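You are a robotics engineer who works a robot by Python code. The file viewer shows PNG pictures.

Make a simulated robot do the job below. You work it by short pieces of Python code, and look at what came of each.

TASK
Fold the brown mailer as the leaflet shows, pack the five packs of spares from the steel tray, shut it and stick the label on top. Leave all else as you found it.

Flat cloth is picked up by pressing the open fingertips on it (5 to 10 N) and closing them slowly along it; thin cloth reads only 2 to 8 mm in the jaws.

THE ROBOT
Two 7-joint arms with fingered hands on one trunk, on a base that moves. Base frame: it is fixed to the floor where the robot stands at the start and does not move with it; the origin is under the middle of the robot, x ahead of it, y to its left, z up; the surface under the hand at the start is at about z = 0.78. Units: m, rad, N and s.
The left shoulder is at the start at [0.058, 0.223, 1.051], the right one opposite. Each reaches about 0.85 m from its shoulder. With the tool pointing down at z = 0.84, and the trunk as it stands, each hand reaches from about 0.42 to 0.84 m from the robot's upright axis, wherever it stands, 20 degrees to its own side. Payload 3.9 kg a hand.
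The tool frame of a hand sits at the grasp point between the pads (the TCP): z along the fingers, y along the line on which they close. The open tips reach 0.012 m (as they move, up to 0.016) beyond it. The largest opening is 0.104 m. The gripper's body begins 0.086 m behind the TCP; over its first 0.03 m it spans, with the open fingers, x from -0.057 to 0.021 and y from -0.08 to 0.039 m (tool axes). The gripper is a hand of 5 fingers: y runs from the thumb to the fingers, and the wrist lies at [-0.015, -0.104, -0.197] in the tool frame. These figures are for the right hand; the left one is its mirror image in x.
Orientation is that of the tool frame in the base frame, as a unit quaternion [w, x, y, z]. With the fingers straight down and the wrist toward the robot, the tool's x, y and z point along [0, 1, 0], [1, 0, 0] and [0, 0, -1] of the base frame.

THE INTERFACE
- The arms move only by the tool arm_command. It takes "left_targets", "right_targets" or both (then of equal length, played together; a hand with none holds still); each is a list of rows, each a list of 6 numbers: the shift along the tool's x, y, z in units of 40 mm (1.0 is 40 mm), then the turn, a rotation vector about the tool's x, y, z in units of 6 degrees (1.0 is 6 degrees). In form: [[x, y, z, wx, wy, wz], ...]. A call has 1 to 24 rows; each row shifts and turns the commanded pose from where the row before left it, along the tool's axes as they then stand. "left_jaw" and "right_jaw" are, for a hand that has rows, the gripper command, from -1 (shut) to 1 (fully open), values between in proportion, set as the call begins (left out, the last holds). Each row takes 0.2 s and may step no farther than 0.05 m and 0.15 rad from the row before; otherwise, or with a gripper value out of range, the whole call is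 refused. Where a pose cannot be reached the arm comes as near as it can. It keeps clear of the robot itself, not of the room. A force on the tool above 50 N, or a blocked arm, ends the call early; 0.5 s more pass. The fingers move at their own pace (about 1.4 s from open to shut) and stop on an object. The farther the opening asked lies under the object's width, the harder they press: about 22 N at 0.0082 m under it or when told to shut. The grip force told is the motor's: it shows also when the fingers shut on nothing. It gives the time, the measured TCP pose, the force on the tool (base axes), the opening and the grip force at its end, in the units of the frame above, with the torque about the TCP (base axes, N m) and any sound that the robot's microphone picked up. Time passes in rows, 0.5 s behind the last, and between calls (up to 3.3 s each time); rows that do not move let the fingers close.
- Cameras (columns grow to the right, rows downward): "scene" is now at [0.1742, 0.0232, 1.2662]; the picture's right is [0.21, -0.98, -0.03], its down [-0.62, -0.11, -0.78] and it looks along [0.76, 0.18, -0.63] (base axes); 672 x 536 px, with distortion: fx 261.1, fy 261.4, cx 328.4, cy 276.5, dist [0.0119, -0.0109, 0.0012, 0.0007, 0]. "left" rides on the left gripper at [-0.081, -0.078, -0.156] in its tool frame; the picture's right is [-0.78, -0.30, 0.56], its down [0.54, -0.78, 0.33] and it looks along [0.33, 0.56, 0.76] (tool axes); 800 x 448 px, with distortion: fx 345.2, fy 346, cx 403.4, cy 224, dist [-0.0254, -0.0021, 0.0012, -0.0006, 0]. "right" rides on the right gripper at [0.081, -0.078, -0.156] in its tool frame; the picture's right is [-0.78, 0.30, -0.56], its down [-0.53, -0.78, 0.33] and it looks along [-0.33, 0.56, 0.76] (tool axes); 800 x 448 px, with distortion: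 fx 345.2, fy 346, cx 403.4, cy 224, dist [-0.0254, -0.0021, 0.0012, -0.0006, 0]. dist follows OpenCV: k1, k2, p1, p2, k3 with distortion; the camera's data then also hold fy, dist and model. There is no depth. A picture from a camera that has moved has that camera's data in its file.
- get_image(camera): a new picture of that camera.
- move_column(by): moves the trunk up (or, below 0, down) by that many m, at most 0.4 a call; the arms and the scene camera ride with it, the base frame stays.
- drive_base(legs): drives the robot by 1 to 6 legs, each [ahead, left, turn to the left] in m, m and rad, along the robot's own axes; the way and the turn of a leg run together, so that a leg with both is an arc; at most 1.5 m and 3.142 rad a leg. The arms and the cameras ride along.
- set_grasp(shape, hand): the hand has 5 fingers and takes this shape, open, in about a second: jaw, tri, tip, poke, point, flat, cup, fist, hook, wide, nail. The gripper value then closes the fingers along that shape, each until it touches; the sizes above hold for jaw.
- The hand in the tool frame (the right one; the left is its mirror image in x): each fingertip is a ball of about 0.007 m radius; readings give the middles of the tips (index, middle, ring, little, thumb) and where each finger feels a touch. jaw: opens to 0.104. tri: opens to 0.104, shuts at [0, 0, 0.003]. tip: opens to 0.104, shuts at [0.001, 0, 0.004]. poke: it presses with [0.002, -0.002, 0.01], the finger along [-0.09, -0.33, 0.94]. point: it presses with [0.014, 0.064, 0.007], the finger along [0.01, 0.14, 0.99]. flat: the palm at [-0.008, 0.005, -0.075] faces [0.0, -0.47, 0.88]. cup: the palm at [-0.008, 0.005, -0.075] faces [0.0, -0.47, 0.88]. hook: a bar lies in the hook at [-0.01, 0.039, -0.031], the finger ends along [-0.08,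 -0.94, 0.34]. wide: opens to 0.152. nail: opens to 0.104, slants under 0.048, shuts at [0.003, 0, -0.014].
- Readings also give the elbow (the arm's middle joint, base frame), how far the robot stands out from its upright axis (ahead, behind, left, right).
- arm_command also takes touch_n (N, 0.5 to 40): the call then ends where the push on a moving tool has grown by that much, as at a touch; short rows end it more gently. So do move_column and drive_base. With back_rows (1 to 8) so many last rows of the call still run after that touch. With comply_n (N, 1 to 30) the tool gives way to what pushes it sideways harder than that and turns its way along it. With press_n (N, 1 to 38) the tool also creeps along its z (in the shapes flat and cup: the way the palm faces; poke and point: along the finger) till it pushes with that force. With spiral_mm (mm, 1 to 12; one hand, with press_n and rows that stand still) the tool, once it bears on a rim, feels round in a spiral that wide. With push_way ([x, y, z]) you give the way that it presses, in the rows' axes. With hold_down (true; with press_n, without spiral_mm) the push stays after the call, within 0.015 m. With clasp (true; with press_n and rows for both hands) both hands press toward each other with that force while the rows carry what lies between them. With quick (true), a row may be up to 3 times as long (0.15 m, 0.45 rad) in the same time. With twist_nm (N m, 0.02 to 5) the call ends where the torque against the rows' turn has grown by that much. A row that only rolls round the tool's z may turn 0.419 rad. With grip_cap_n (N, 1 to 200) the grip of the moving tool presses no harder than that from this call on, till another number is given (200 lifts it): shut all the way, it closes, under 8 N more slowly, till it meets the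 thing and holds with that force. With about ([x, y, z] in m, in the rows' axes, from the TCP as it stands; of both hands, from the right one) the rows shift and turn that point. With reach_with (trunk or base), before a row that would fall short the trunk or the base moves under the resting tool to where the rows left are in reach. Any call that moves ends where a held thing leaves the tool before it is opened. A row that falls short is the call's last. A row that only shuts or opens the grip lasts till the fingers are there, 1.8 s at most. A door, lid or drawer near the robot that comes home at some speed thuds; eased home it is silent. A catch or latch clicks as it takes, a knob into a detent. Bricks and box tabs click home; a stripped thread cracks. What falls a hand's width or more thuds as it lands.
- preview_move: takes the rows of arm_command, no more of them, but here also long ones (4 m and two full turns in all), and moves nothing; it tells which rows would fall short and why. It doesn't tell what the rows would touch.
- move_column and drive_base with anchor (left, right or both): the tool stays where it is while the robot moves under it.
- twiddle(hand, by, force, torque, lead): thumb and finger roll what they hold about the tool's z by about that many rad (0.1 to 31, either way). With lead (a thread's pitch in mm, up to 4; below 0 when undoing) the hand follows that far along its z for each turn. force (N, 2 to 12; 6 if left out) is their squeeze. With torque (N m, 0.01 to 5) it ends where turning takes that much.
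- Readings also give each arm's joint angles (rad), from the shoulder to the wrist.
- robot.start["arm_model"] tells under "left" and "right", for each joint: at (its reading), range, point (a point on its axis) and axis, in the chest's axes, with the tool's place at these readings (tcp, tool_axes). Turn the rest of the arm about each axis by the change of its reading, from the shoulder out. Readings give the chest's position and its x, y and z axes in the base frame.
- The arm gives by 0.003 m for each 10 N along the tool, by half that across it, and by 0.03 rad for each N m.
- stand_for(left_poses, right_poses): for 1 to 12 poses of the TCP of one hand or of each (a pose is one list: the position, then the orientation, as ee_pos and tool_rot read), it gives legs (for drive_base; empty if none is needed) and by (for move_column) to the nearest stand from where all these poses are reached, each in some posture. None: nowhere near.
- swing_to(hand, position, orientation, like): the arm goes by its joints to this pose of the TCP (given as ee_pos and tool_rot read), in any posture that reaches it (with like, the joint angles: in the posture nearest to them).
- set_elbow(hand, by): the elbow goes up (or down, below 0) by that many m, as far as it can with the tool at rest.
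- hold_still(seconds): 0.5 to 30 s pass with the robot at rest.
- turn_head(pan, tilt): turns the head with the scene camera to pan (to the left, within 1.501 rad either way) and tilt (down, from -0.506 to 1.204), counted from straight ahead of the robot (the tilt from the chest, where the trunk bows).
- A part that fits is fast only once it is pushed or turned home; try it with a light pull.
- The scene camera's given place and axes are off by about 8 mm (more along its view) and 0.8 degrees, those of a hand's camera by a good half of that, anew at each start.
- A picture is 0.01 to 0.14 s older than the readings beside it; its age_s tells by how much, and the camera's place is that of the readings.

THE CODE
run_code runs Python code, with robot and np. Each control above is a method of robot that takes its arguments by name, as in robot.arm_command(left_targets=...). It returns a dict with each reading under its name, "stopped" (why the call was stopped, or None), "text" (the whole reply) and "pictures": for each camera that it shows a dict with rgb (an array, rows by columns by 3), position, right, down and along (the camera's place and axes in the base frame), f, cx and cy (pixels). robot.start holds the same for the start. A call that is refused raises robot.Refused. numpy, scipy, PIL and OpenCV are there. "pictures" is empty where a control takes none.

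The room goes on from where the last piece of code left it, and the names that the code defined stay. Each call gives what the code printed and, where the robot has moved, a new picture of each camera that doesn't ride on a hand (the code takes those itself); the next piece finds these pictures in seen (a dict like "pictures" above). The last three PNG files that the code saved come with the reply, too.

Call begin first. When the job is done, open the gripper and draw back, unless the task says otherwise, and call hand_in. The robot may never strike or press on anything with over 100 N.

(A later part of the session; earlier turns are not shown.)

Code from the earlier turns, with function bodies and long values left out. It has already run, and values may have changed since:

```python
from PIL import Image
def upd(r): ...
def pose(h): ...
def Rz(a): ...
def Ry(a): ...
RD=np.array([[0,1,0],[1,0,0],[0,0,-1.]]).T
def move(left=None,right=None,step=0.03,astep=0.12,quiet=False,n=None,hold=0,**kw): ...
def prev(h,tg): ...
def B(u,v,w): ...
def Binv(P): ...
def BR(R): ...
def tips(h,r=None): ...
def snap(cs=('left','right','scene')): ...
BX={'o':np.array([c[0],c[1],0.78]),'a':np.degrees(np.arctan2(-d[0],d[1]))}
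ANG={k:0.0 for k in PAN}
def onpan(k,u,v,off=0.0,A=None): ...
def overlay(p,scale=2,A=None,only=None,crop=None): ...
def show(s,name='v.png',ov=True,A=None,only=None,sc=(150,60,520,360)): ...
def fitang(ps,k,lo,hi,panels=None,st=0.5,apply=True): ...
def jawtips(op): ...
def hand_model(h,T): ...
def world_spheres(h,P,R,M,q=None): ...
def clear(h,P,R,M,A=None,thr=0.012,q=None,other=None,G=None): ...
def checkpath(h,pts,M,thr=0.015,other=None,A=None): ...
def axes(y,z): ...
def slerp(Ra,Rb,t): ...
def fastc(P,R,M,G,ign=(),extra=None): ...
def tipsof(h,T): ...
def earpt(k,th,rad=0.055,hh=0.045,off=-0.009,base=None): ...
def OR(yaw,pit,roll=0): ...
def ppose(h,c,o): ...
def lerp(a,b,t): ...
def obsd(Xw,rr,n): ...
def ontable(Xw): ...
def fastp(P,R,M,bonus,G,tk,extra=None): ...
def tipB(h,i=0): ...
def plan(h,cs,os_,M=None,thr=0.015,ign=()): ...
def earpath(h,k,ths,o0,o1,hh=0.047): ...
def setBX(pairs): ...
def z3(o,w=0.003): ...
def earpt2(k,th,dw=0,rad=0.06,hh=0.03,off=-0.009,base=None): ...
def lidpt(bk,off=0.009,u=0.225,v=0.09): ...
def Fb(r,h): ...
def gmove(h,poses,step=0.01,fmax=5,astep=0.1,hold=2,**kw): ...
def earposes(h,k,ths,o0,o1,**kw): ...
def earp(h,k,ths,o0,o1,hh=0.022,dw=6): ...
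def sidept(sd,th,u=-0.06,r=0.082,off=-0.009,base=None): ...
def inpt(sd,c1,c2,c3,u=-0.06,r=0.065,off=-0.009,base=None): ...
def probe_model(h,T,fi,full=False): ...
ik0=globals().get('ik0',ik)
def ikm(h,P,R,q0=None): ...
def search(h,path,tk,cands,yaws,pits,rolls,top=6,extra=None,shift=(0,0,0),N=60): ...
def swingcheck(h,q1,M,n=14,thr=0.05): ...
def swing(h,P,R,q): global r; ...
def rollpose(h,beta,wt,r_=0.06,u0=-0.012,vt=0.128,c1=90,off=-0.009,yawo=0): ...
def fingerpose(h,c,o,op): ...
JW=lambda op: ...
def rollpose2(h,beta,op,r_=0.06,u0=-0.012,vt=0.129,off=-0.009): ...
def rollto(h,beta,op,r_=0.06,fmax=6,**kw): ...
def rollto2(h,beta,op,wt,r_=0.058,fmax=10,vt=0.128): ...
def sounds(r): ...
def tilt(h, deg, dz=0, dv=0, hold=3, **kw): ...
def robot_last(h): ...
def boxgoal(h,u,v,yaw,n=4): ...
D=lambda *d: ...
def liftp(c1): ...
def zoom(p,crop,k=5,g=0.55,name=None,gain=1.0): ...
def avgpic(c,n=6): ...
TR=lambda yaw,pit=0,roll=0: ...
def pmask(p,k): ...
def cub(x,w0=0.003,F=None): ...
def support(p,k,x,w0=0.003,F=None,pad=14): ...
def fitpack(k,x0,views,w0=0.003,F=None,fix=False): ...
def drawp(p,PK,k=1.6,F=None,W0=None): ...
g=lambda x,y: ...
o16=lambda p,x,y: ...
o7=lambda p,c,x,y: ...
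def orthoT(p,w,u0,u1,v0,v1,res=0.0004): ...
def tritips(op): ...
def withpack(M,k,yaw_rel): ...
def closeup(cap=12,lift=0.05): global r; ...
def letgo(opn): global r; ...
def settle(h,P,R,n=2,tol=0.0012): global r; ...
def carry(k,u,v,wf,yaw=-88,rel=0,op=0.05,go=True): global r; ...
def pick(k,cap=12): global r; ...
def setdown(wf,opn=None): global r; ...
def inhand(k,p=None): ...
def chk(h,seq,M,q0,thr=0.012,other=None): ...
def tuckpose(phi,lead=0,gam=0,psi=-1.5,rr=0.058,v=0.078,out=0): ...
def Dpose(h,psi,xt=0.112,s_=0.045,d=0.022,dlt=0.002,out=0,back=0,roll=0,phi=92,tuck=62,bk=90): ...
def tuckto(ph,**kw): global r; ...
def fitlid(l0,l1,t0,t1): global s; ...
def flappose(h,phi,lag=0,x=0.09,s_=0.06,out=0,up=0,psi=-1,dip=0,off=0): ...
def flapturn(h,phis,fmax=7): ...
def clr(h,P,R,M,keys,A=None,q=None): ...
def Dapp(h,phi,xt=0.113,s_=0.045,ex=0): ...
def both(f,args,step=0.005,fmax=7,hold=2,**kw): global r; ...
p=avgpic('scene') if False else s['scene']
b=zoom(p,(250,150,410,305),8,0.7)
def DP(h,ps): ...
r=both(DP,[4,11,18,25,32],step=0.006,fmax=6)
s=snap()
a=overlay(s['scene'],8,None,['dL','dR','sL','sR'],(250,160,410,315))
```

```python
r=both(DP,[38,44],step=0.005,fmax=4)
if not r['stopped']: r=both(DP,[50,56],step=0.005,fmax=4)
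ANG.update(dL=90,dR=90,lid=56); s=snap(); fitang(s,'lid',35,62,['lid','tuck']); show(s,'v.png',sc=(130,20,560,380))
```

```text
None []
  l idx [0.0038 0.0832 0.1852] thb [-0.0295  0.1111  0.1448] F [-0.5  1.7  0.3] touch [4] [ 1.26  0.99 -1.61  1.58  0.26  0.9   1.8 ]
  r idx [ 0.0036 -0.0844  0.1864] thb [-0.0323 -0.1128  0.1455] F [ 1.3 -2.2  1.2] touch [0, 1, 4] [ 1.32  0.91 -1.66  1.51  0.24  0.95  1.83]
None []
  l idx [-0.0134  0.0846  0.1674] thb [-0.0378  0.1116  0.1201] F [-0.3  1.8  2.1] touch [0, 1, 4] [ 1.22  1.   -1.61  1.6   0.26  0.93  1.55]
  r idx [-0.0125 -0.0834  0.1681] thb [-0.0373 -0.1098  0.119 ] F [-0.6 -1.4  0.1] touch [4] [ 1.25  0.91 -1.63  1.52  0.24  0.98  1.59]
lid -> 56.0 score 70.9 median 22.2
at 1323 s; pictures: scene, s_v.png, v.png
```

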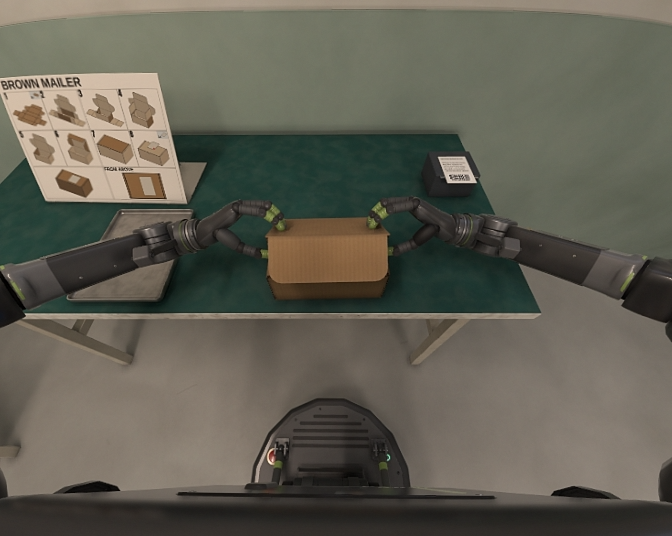

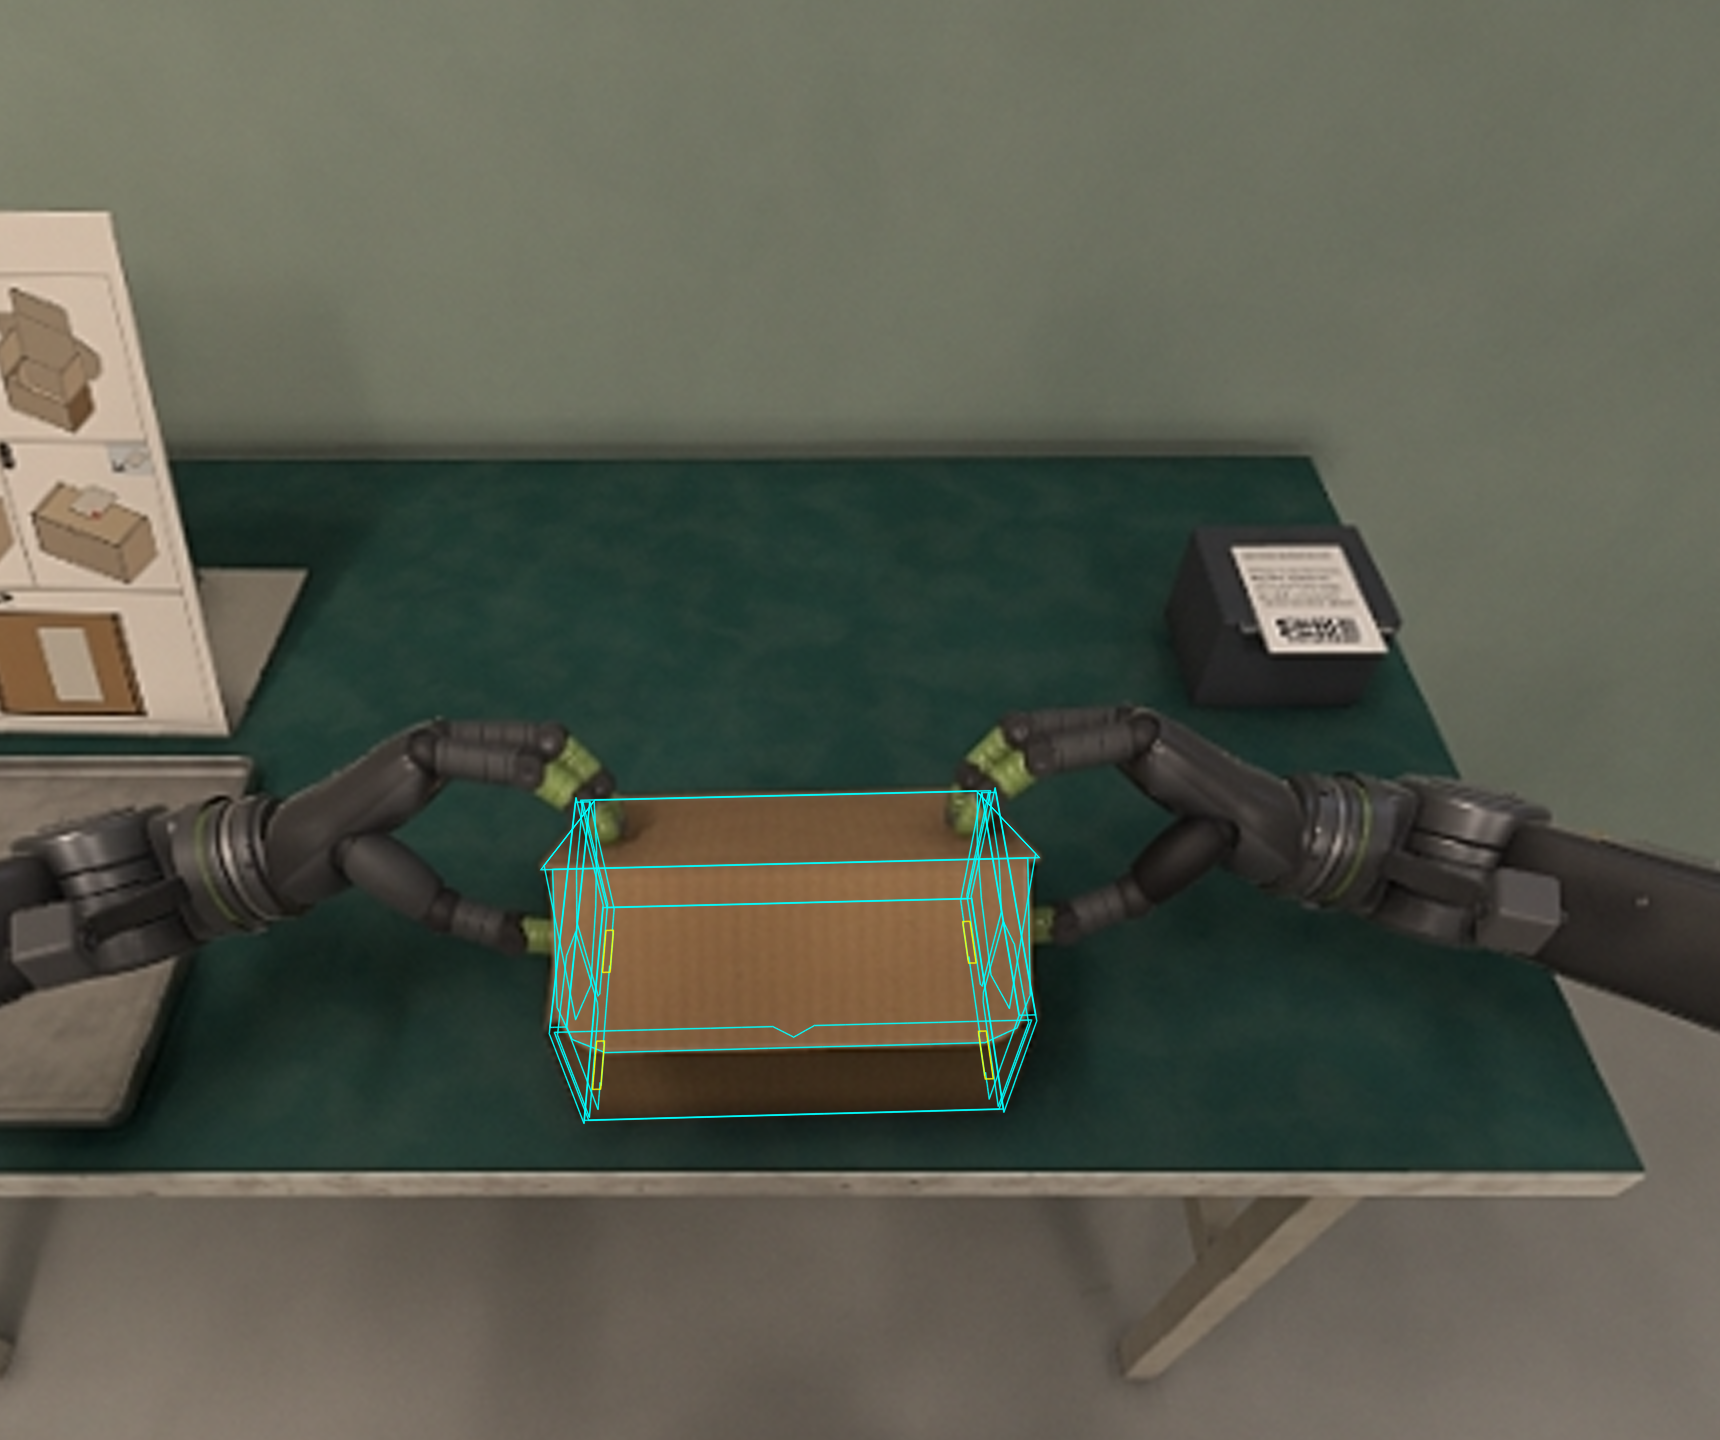

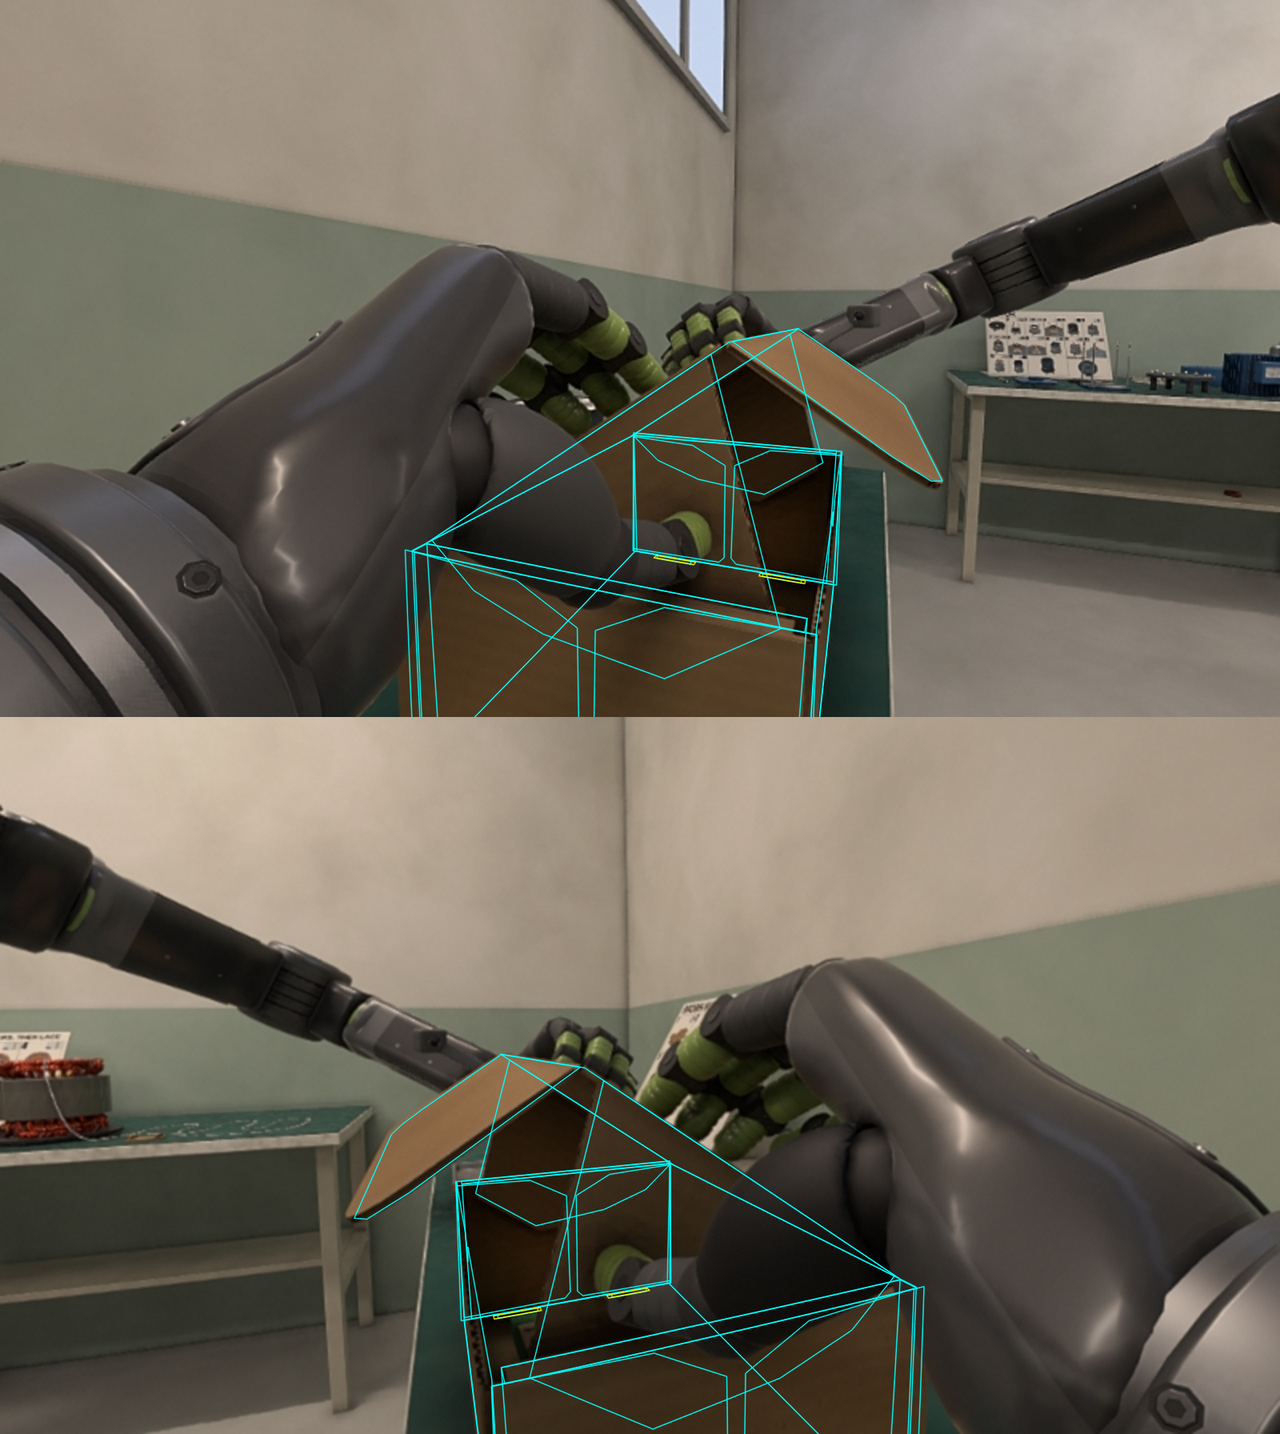

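```python
def DP2(h,a): return Dpose(h,a[0],xt=0.106,dlt=0.004,bk=89.5,tuck=68.5,out=a[1],back=a[2])[0]
r=both(DP2,[(56,0.005,0.0),(56,0.011,0.001),(53,0.012,0.002),(47,0.012,0.003),(42,0.012,0.004)],step=0.004,fmax=5)
s=snap(); fitang(s,'lid',30,62,['lid','tuck']); fitang(s,'tuck',55,80,['tuck']); show(s,'v.png',sc=(130,20,560,380))
```

```text
None []
  l idx [0.0107 0.0983 0.1874] thb [-0.0232  0.1257  0.1472] F [-0.3  1.  -0.7] touch [] [ 1.31  1.   -1.65  1.56  0.28  0.93  1.84]
  r idx [ 0.0113 -0.0986  0.1886] thb [-0.0241 -0.1243  0.1488] F [-0.4  0.4  0.3] touch [] [ 1.35  0.92 -1.68  1.48  0.25  0.98  1.88]
lid -> 44.5 score 79.2 median 21.4
tuck -> 67.0 score 44.5 median 30.4
at 1327 s; pictures: scene, s_v.png, v.png
```

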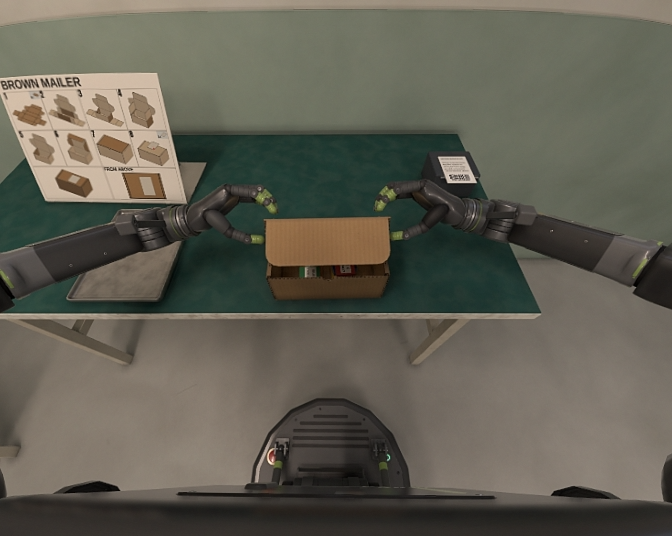

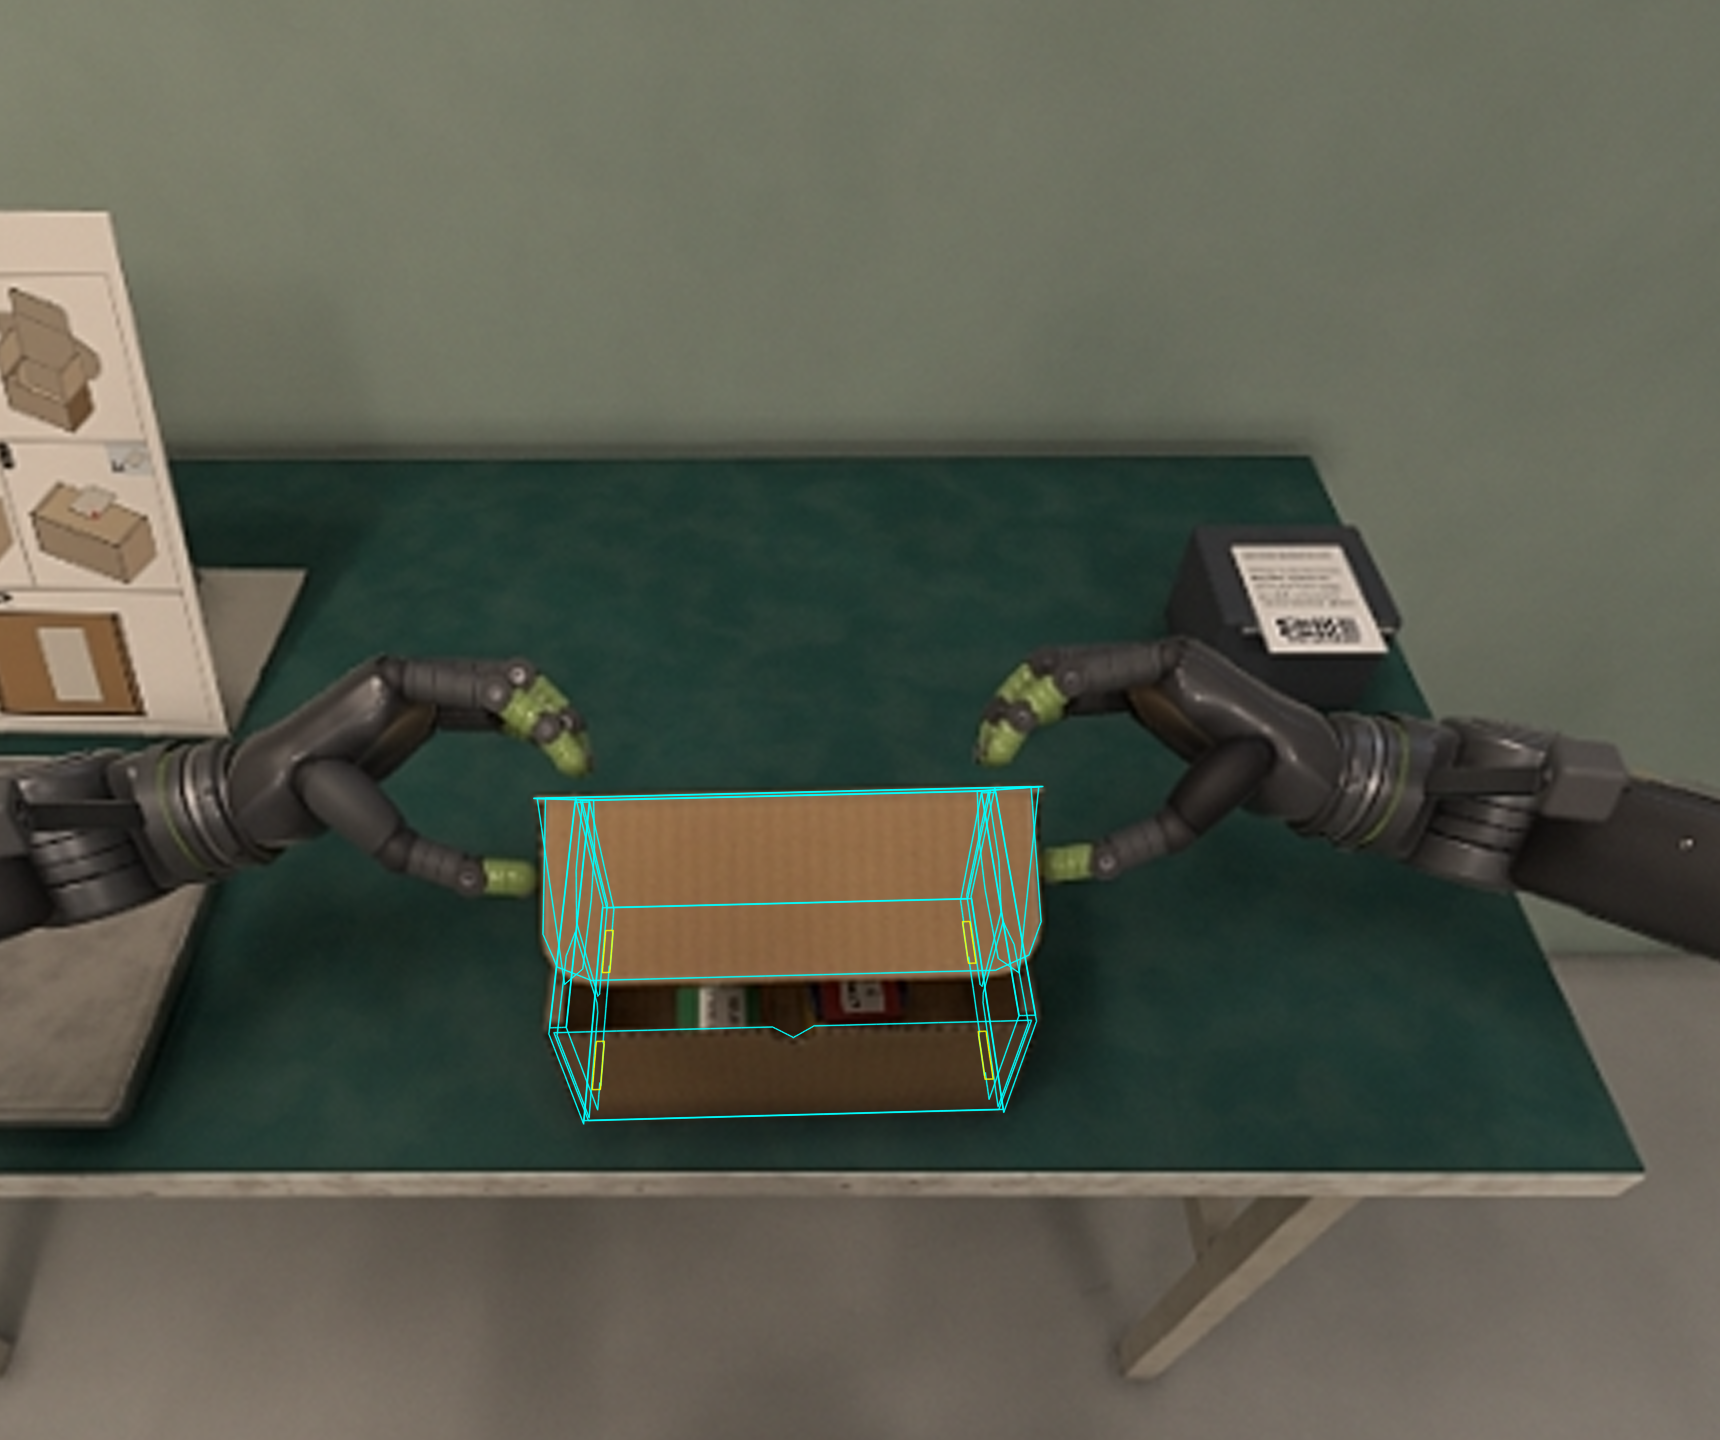

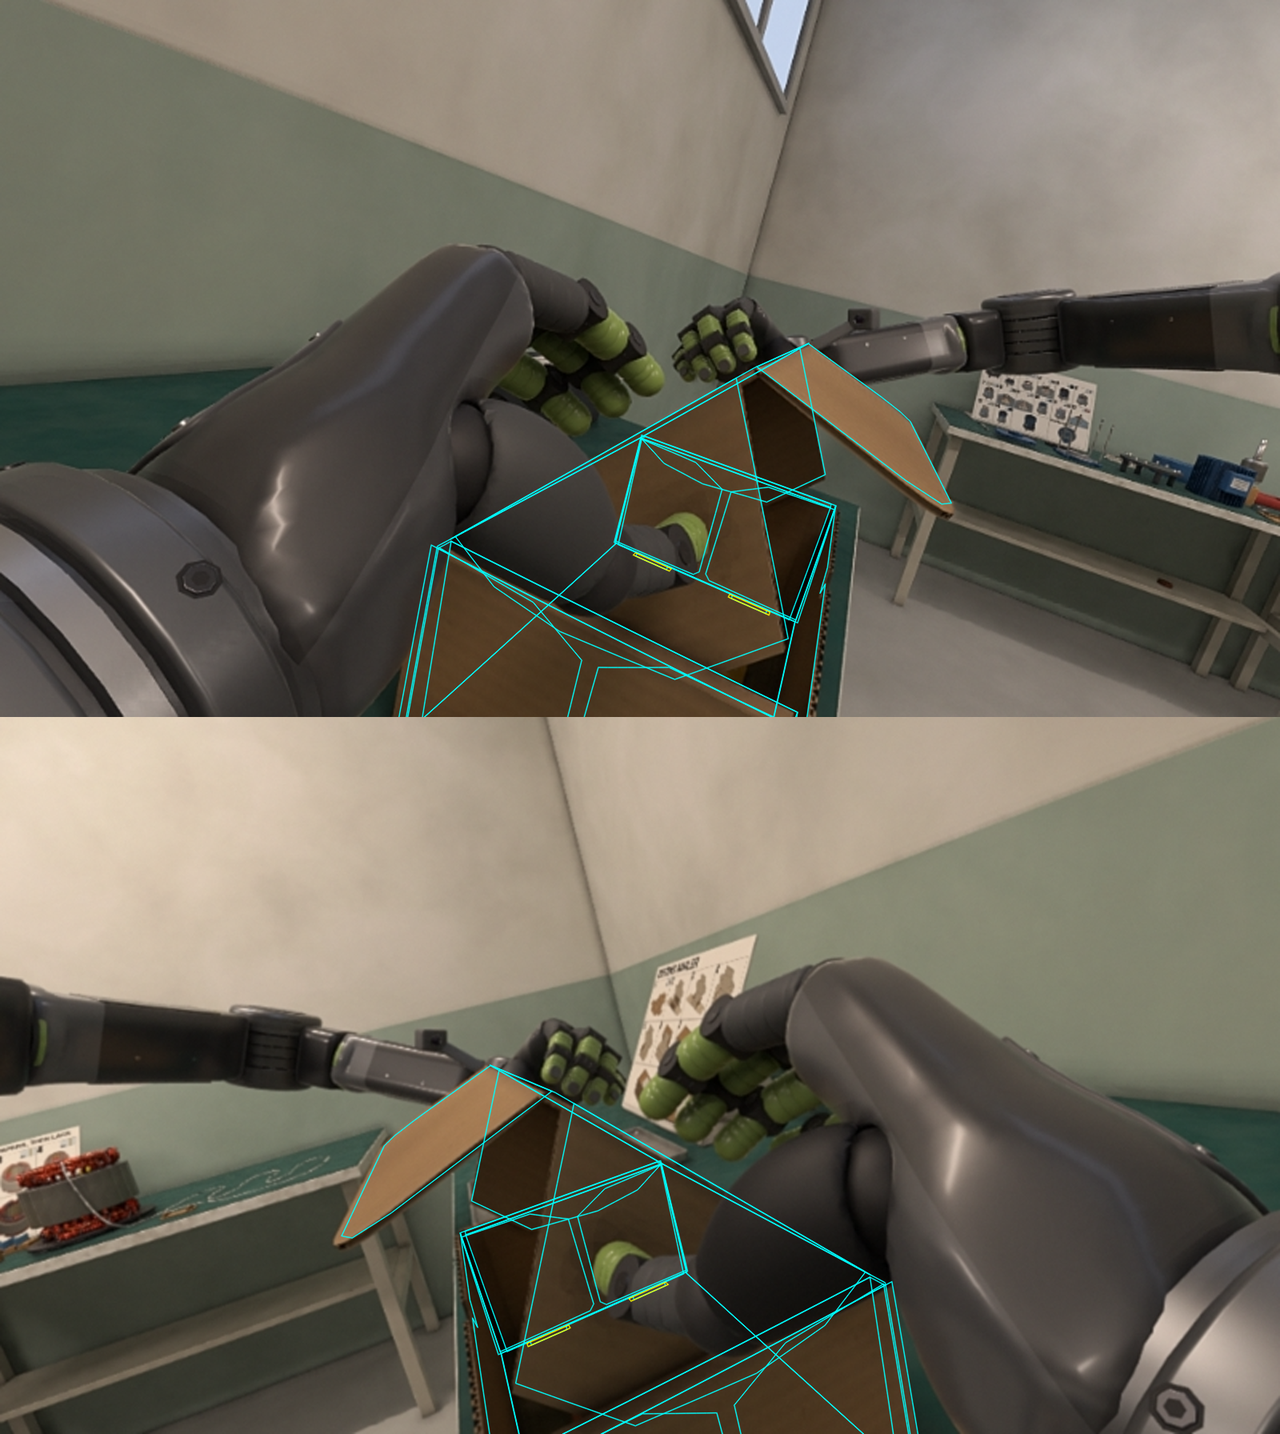

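```python
def tuckgrip(h,theta,tau,a=0.05,b=0.048,v=-0.02,roll=0,LT=0.08):
    A=dict(ANG,back=89.5,lid=90.5-theta,tuck=tau)
    T=onpan('tuck',0.32+a,v,-(0.00115+0.0075),A); F=onpan('lid',0.32-b,v,-(0.00115+0.007),A)
    y=F-T; Dd=np.linalg.norm(y); y/=Dd; op=Dd-0.0155
    z=np.cross([0,1,0],y); z*=np.sign(-z[2]); sv=1 if h=='left' else -1
    Rf=axes(y,z)@Ry(-sv*roll)
    tp=tipsof(h,jawtips(op)); mid=np.array([0,(tp[0,1]+tp[4,1])/2,(tp[0,2]+tp[4,2])/2])
    p=(T+F)/2-Rf@mid
    return (B(*p),BR(Rf)),A,op
seeds=[[1.09,0.49,-1.2,2.34,0.5,-1.9,1.43],[1.2,1.0,-1.3,2.0,-1.5,1.2,2.5],[1.3,1.2,-1.4,1.8,1.4,-0.8,0.1],[1.0,1.0,-1.2,2.2,-2.2,1.4,2.9],[0.8,0.9,-1.2,2.3,1.0,-1.2,0.8]]
for back in (0,0.06,0.12):
  for roll in (0,12):
    (P,R),A,op=tuckgrip('left',32,107,roll=roll)
    out=[ik0('left',P+D(back,0,0),R,np.array(q,float)) for q in seeds]
    print('back',back,'roll',roll,'z',(Rz(-BX['a'])@R)[:,2].round(2),'op %.3f'%op)
    for o in out[:3]: print('    ',o[0].round(2),round(o[1],4),round(o[2],3))
  for lean,pit in ((10,-3),(10,-20),(0,-20)):
    R=BR(Ry(lean))@OR(88,pit) if False else BR(Ry(lean)@Rz(90)@Ry(pit)@RD); P=B(0.092+back,-0.03,0.07)
    o=ik0('right',P,R,np.array([1.9,0.74,-2.09,1.72,-0.78,0.74,2.1])); print('  backstop',lean,pit,(Rz(-BX['a'])@R)[:,2].round(2),o[0].round(2),round(o[1],4))
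print(r['chest position'])
```

```text
back 0 roll 0 z [ 0.38 -0.   -0.92] op 0.056
     [ 1.44  0.25 -1.57  2.22  0.34 -1.98  1.72] 0.0 0.0
     [ 1.62  0.24 -1.71  2.22  0.49 -1.9   1.9 ] 0.0 0.0
     [ 1.44  0.25 -1.57  2.22  0.34 -1.98  1.72] 0.0 0.0
back 0 roll 12 z [ 0.38 -0.21 -0.9 ] op 0.056
     [ 1.14  0.37 -1.32  2.31  0.12 -1.82  1.53] 0.0 0.0
     [ 1.46  0.4  -1.61  2.31  0.3  -1.75  1.85] 0.0 0.0
     [ 1.09  0.36 -1.28  2.31  0.09 -1.82  1.47] 0.0 0.0
  backstop 10 -3 [-0.17  0.05 -0.98] [ 1.66  0.22 -1.93  0.86 -0.59  1.13  1.94] 0.0
  backstop 10 -20 [-0.16  0.34 -0.93] [ 1.54  0.35 -1.78  0.9  -0.45  1.09  1.76] 0.0
  backstop 0 -20 [ 0.    0.34 -0.94] [ 1.55  0.44 -1.76  1.1  -0.52  0.9   1.69] 0.0
back 0.06 roll 0 z [ 0.38 -0.   -0.92] op 0.056
     [ 1.26  0.28 -1.35  2.06  0.19 -1.84  1.42] 0.0 0.0
     [ 1.57  0.3  -1.65  2.06  0.43 -1.74  1.74] 0.0 0.0
     [ 1.28  0.29 -1.37  2.06  0.21 -1.83  1.44] 0.0 0.0
back 0.06 roll 12 z [ 0.38 -0.21 -0.9 ] op 0.056
     [ 1.16  0.4  -1.26  2.14  0.17 -1.63  1.46] 0.0 0.0
     [ 1.56  0.44 -1.66  2.14  0.36 -1.53  1.84] 0.0 0.0
     [ 1.14  0.39 -1.24  2.14  0.16 -1.64  1.44] 0.0 0.0
  backstop 10 -3 [-0.17  0.05 -0.98] [ 1.57 -0.04 -1.87  0.25 -0.58  1.38  1.76] 0.008
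  backstop 10 -20 [-0.16  0.34 -0.93] [ 1.49  0.05 -1.72  0.25 -0.44  1.38  1.63] 0.006
  backstop 0 -20 [ 0.    0.34 -0.94] [ 1.51  0.19 -1.73  0.55 -0.45  1.18  1.56] 0.0
back 0.12 roll 0 z [ 0.38 -0.   -0.92] op 0.056
     [ 1.28  0.29 -1.31  1.87  0.21 -1.66  1.35] 0.0 0.0
     [ 1.88  0.25 -1.96  1.87  0.62 -1.4   1.92] 0.0001 0.0
     [ 1.33  0.3  -1.36  1.87  0.25 -1.65  1.39] 0.0 0.0
back 0.12 roll 12 z [ 0.38 -0.21 -0.9 ] op 0.056
     [ 1.19  0.39 -1.22  1.95  0.22 -1.46  1.39] 0.0 0.0
     [ 1.85  0.38 -1.97  1.95  0.49 -1.22  2.03] 0.0 0.0
     [ 1.19  0.39 -1.23  1.95  0.22 -1.46  1.4 ] 0.0 0.0
  backstop 10 -3 [-0.17  0.05 -0.98] [ 1.57 -0.03 -1.81  0.25 -0.65  1.25  1.74] 0.0345
  backstop 10 -20 [-0.16  0.34 -0.93] [ 1.49  0.05 -1.64  0.25 -0.53  1.25  1.63] 0.0324
  backstop 0 -20 [ 0.    0.34 -0.94] [ 1.49  0.04 -1.67  0.25 -0.5   1.21  1.49] 0.0208
[-0.0374, 0.3209, 1.1196]
at 1327 s; pictures: none, as the robot has not moved
```

```python
def from2(h,T,F,roll):
    y=F-T; Dd=np.linalg.norm(y); y=y/Dd; op=Dd-0.0155
    z=np.array([0,0,-1.]); sv=1 if h=='left' else -1
    Rf=axes(y,z-y*(y@z))@Ry(-sv*roll)
    tp=tipsof(h,jawtips(op)); mid=np.array([0,(tp[0,1]+tp[4,1])/2,(tp[0,2]+tp[4,2])/2])
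    return (B(*((T+F)/2-Rf@mid)),BR(Rf)),op
def tuckgrip(h,theta,tau,a=0.05,b=0.046,v=-0.01,dv=0.022,roll=15,gapT=0,gapF=0):
    A=dict(ANG,back=89.5,lid=90.5-theta,tuck=tau)
    T=onpan('tuck',0.32+a,v,-(0.00115+0.0075+gapT),A); F=onpan('lid',0.32-b,v-dv,-(0.00115+0.007+gapF),A)
    pr,op=from2(h,T,F,roll); return pr,A,op,T,F
h='left'; q=np.array([1.14,0.37,-1.32,2.31,0.12,-1.6,1.53])
for th,ta,gT,gF in ((45,67,0.006,0.005),(45,67,0,0),(43,78,0,0),(41,89,0,0),(39,99,0,0),(38,108,0,0),(32,108,0,0),(26,108,0,0)):
    pr,A,op,T,F=tuckgrip(h,th,ta,gapT=gT,gapF=gF)
    q=chk(h,[('%d %d op%.3f'%(th,ta,op),pr,A)],hand_model(h,jawtips(op)),q,thr=0.010)
    print('      tip',onpan('tuck',0.40,0,0,A).round(4),'T',T.round(3),'F',F.round(3))
# tuck length from the side views
for c,crop in (('left',(480,190,620,340)),('right',(190,200,350,345))):
    Image.fromarray(overlay(s[c],8,None,['tuck','lid'],crop)).save(c+'.png')
```

```text
45 67 op0.082 [ 1.27  0.34 -0.93  1.97  1.   -1.78  1.22]  middle3/lid:3 index3/lid:5 thumb3/tuck:5 ring3/lid:6
      tip [-0.1039  0.      0.1726] T [-0.082 -0.01   0.197] F [ 0.012 -0.032  0.179]
  45 67 op0.077 [ 1.26  0.35 -0.93  1.99  0.99 -1.76  1.2 ]  middle3/lid:-2 thumb3/tuck:-1 index3/lid:-1 ring3/lid:1
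      tip [-0.1039  0.      0.1726] T [-0.079 -0.01   0.192] F [ 0.009 -0.032  0.176]
  43 78 op0.072 [ 1.21  0.39 -0.96  2.1   0.86 -1.7   1.22]  middle3/lid:-2 thumb3/tuck:-1 index3/lid:-1 ring3/lid:2
      tip [-0.0989  0.      0.1529] T [-0.079 -0.01   0.177] F [ 0.006 -0.032  0.173]
  41 89 op0.068 [ 1.16  0.44 -1.    2.19  0.72 -1.62  1.22]  middle3/lid:-1 thumb3/tuck:-1 index3/lid:-1 ring3/lid:2
      tip [-0.0904  0.      0.1355] T [-0.077 -0.01   0.164] F [ 0.003 -0.032  0.171]
  39 99 op0.063 [ 1.1   0.48 -1.04  2.26  0.57 -1.52  1.21]  middle3/lid:-1 thumb3/tuck:-1 index3/lid:-1 ring3/lid:3
      tip [-0.0802  0.      0.1216] T [-0.073 -0.01   0.152] F [ 0.001 -0.032  0.168]
  38 108 op0.058 [ 1.05  0.52 -1.07  2.3   0.46 -1.43  1.2 ]  thumb3/tuck:-1 index3/lid:-1 middle3/lid:-1 ring3/lid:3
      tip [-0.0692  0.      0.1137] T [-0.067 -0.01   0.145] F [-0.001 -0.032  0.167]
  32 108 op0.058 [ 0.97  0.56 -1.11  2.35  0.28 -1.34  1.21]  thumb3/tuck:-1 middle3/lid:-1 index3/lid:-1 ring3/lid:3
      tip [-0.0702  0.      0.0984] T [-0.071 -0.01   0.13 ] F [-0.008 -0.032  0.159]
  26 108 op0.058 [ 0.89  0.6  -1.15  2.37  0.1  -1.24  1.22]  middle3/lid:-1 thumb3/tuck:-1 index3/lid:-1 ring3/lid:2 thumb3/front:7
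      tip [-0.0696  0.      0.083 ] T [-0.074 -0.01   0.114] F [-0.014 -0.032  0.149]
at 1327 s; pictures: left.png, right.png
```

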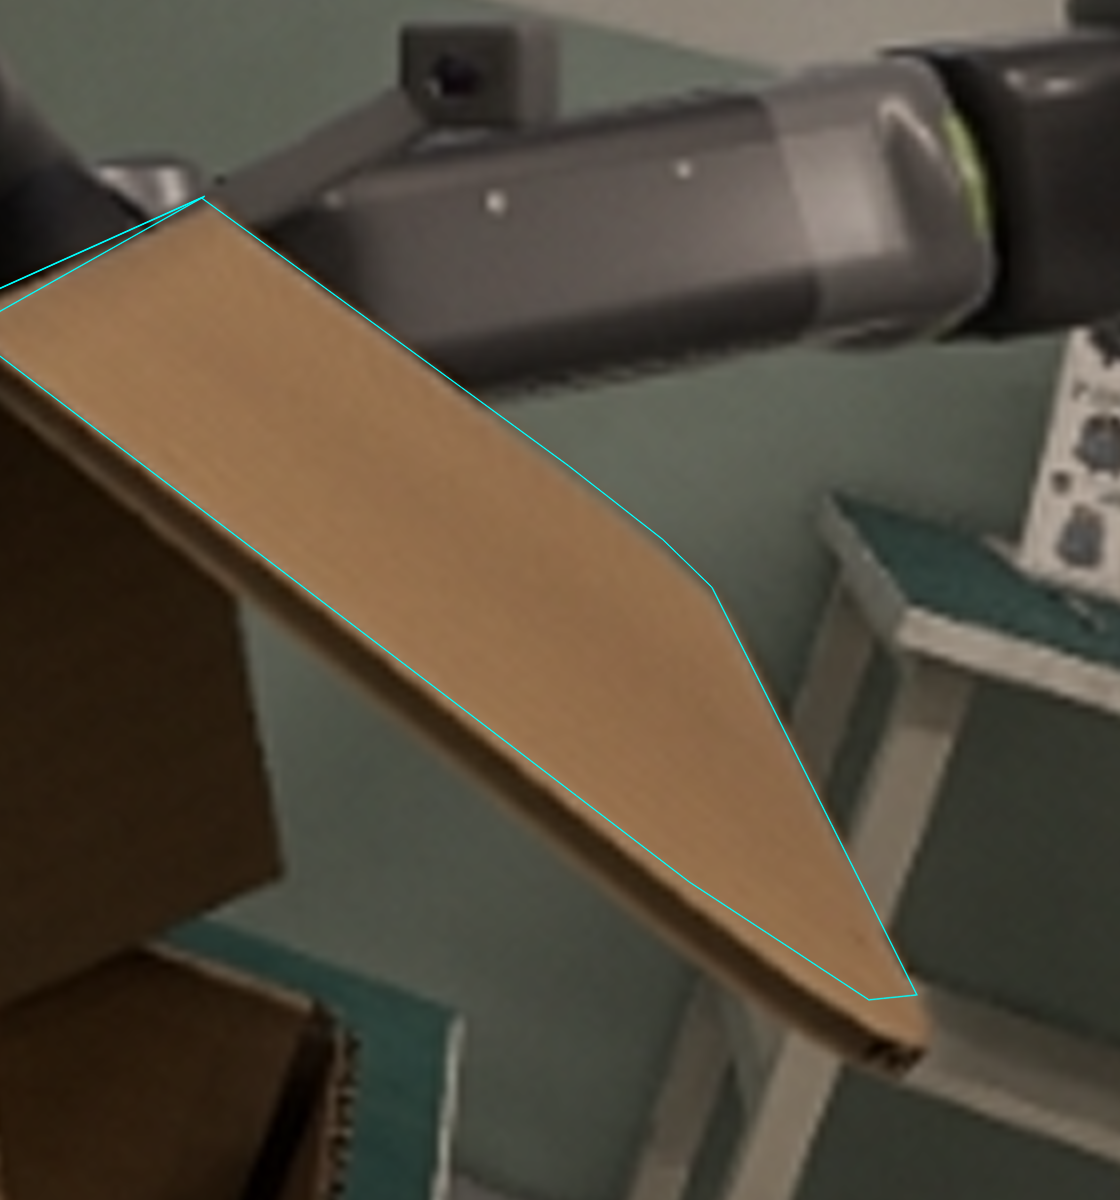

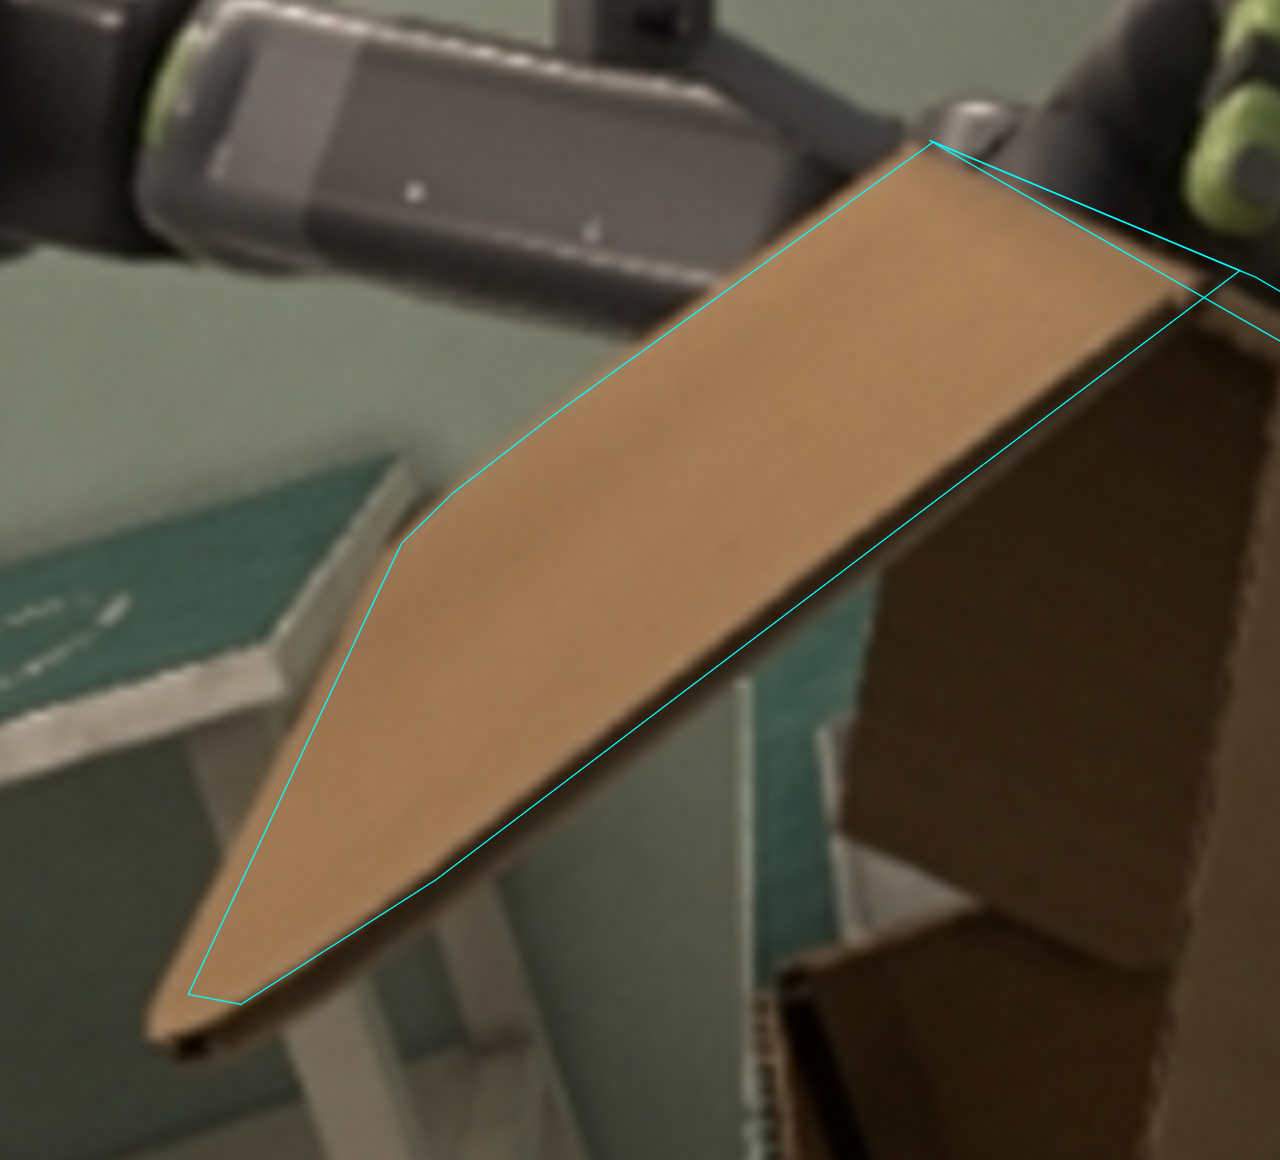

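```python
M6=hand_model('right',jawtips(0.05)); tp=tipsof('right',jawtips(0.05))
best=None
Rb=Ry(12)@Rz(90)@Ry(-20)@RD
for yw in np.arange(-12,12,0.25):
    Rr_=Rz(yw)@Rb; d=(Rr_@tp[0])[0]-0.007-((Rr_@tp[4])[0]-0.0075)
    if best is None or abs(d)<best[0]: best=(abs(d),yw,Rr_)
Rb=best[2]; print(best[:2])
pb=np.array([0.0775+0.0005+0.007+0.001,0.005,0.075])-Rb@tp[0]; PB,RB=B(*pb),BR(Rb)
print('thumb',pb+Rb@tp[4],'tcp',pb)
qb,e1,e2=ik0('right',PB,RB,np.array([1.54,0.35,-1.78,0.9,-0.45,1.09,1.76])); print(qb.round(2),e1,clear('right',PB,RB,M6,q=qb,thr=0.015))
ob=world_spheres('right',PB,RB,M6,qb)
q=np.array([1.27,0.34,-0.93,1.97,1.,-1.78,1.22])
for th,ta in ((45,67),(38,108),(26,108)):
    pr,A,op,T,F=tuckgrip('left',th,ta); q=chk('left',[('%d %d'%(th,ta),pr,A)],hand_model('left',jawtips(op)),q,thr=0.03,other=ob)
    N,W,Rr=world_spheres('left',*pr,hand_model('left',jawtips(op)),q); Dm=np.linalg.norm(W[:,None]-ob[1][None],axis=2)-Rr[:,None]-ob[2][None]; i,j=np.unravel_index(Dm.argmin(),Dm.shape); print('   hands',round(Dm[i,j],3),N[i],ob[0][j])
P0,R0=pose('right')
wR=[(P0+D(0.005,-0.05,0.01),R0),(B(0.08,-0.17,0.18),slerp(R0,RB,0.5)),(B(0.125,-0.09,0.11),RB),(PB+D(0.02,0,0.005),RB)]
checkpath('right',wR,M6,thr=0.015); _=prev('right',wR+[(PB,RB)])
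P0,R0=pose('left'); pr,A,op,T,F=tuckgrip('left',45,67,gapT=0.008,gapF=0.006); print(op)
up=(pr[0]-0.05*pr[1][:,2],pr[1])
wL=[(P0+D(0.0,0.045,0.015),R0),(B(-0.01,0.15,0.25),slerp(R0,pr[1],0.3)),(B(-0.03,0.07,0.26),slerp(R0,pr[1],0.7)),up]
checkpath('left',wL,hand_model('left',jawtips(op)),thr=0.015,other=ob); _=prev('left',wL+[pr]+[tuckgrip('left',*a)[0] for a in ((41,89),(38,108),(26,108))])
```

```text
(np.float64(0.00013007247816711892), np.float64(-1.0))
thumb [ 0.08636993 -0.05643785  0.05292619] tcp [ 0.08973447 -0.02634376  0.06628178]
[ 1.53  0.34 -1.78  0.89 -0.44  1.09  1.79] 9.513210732767513e-08 thumb3/back:1 index3/back:1 thumb2/back:2 index2/back:3 index2/lid:4 thumb1/lid:4 thumb1/back:4
  45 67 [ 1.26  0.35 -0.93  1.99  0.99 -1.76  1.21]  middle3/lid:-2 thumb3/tuck:-1 index3/lid:-1 ring3/lid:1 little3/lid:14 index2/lid:14 middle2/lid:15
   hands 0.059 middle2 palm
  38 108 [ 1.04  0.52 -1.06  2.3   0.46 -1.43  1.19]  thumb3/tuck:-1 index3/lid:-1 middle3/lid:-1 ring3/lid:3 little3/lid:13 index2/lid:13 thumb2/tuck:16
   hands 0.069 middle2 palm
  26 108 [ 0.87  0.6  -1.14  2.37  0.1  -1.24  1.21]  middle3/lid:-1 thumb3/tuck:-1 index3/lid:-1 ring3/lid:2 thumb3/front:7 little3/lid:11 index2/lid:13
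   hands 0.081 ring3 index1
  0 [-0.002 -0.131  0.171]  middle3/lid:14 middle3/dR:14 index3/dR:15 index3/lid:15
path checked, 1 remarks; end q [ 1.56  0.25 -1.88  0.71 -0.31  1.17  1.72]
every row is in reach
right fingertips at the last pose, as now bent (base frame): [[0.513, 0.24, 0.854], [0.529, 0.239, 0.85], [0.545, 0.235, 0.85], [0.563, 0.23, 0.859], [0.506, 0.185, 0.833]]
0.08401503071956415
  10 [-0.026  0.086  0.258] IK! 0.005 0.07 [ 2.5  0.9 -2.5  2.  -0.3  0.3  3. ] 
  11 [-0.03  0.07  0.26] IK! 0.010 0.15 [ 2.6  0.8 -2.5  2.  -0.2  0.3  3. ] 
  12 [-0.028  0.054  0.256] IK! 0.013 0.20 [ 2.5  0.7 -2.5  2.  -0.2  0.3  3. ] 
  13 [-0.027  0.038  0.252] IK! 0.015 0.25 [ 2.5  0.6 -2.5  2.  -0.1  0.3  3. ] 
  14 [-0.025  0.022  0.248] IK! 0.017 0.30 [ 2.5  0.5 -2.5  1.9 -0.1  0.3  3. ] 
  15 [-0.023  0.006  0.244] IK! 0.019 0.36 [ 2.5  0.4 -2.5  1.9  0.   0.2  3. ] 
path checked, 6 remarks; end q [ 2.51  0.34 -2.26  1.9   1.95 -0.68  1.24]
left hand would fall short: row 3, 4, 5, 6, 7, 8 (row 3: joint 3, 7 at its end (1 is at the shoulder); short by 0.022 m and 0.157 rad; another posture of the arm reaches the last pose; with reach_with the robot looks for a place from which the rows are in reach)
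left fingertips at the last pose, as now bent (base frame): [[0.402, 0.216, 0.927], [0.412, 0.23, 0.923], [0.42, 0.245, 0.923], [0.426, 0.262, 0.931], [0.359, 0.248, 0.898]]
at 1327 s; pictures: scene
```

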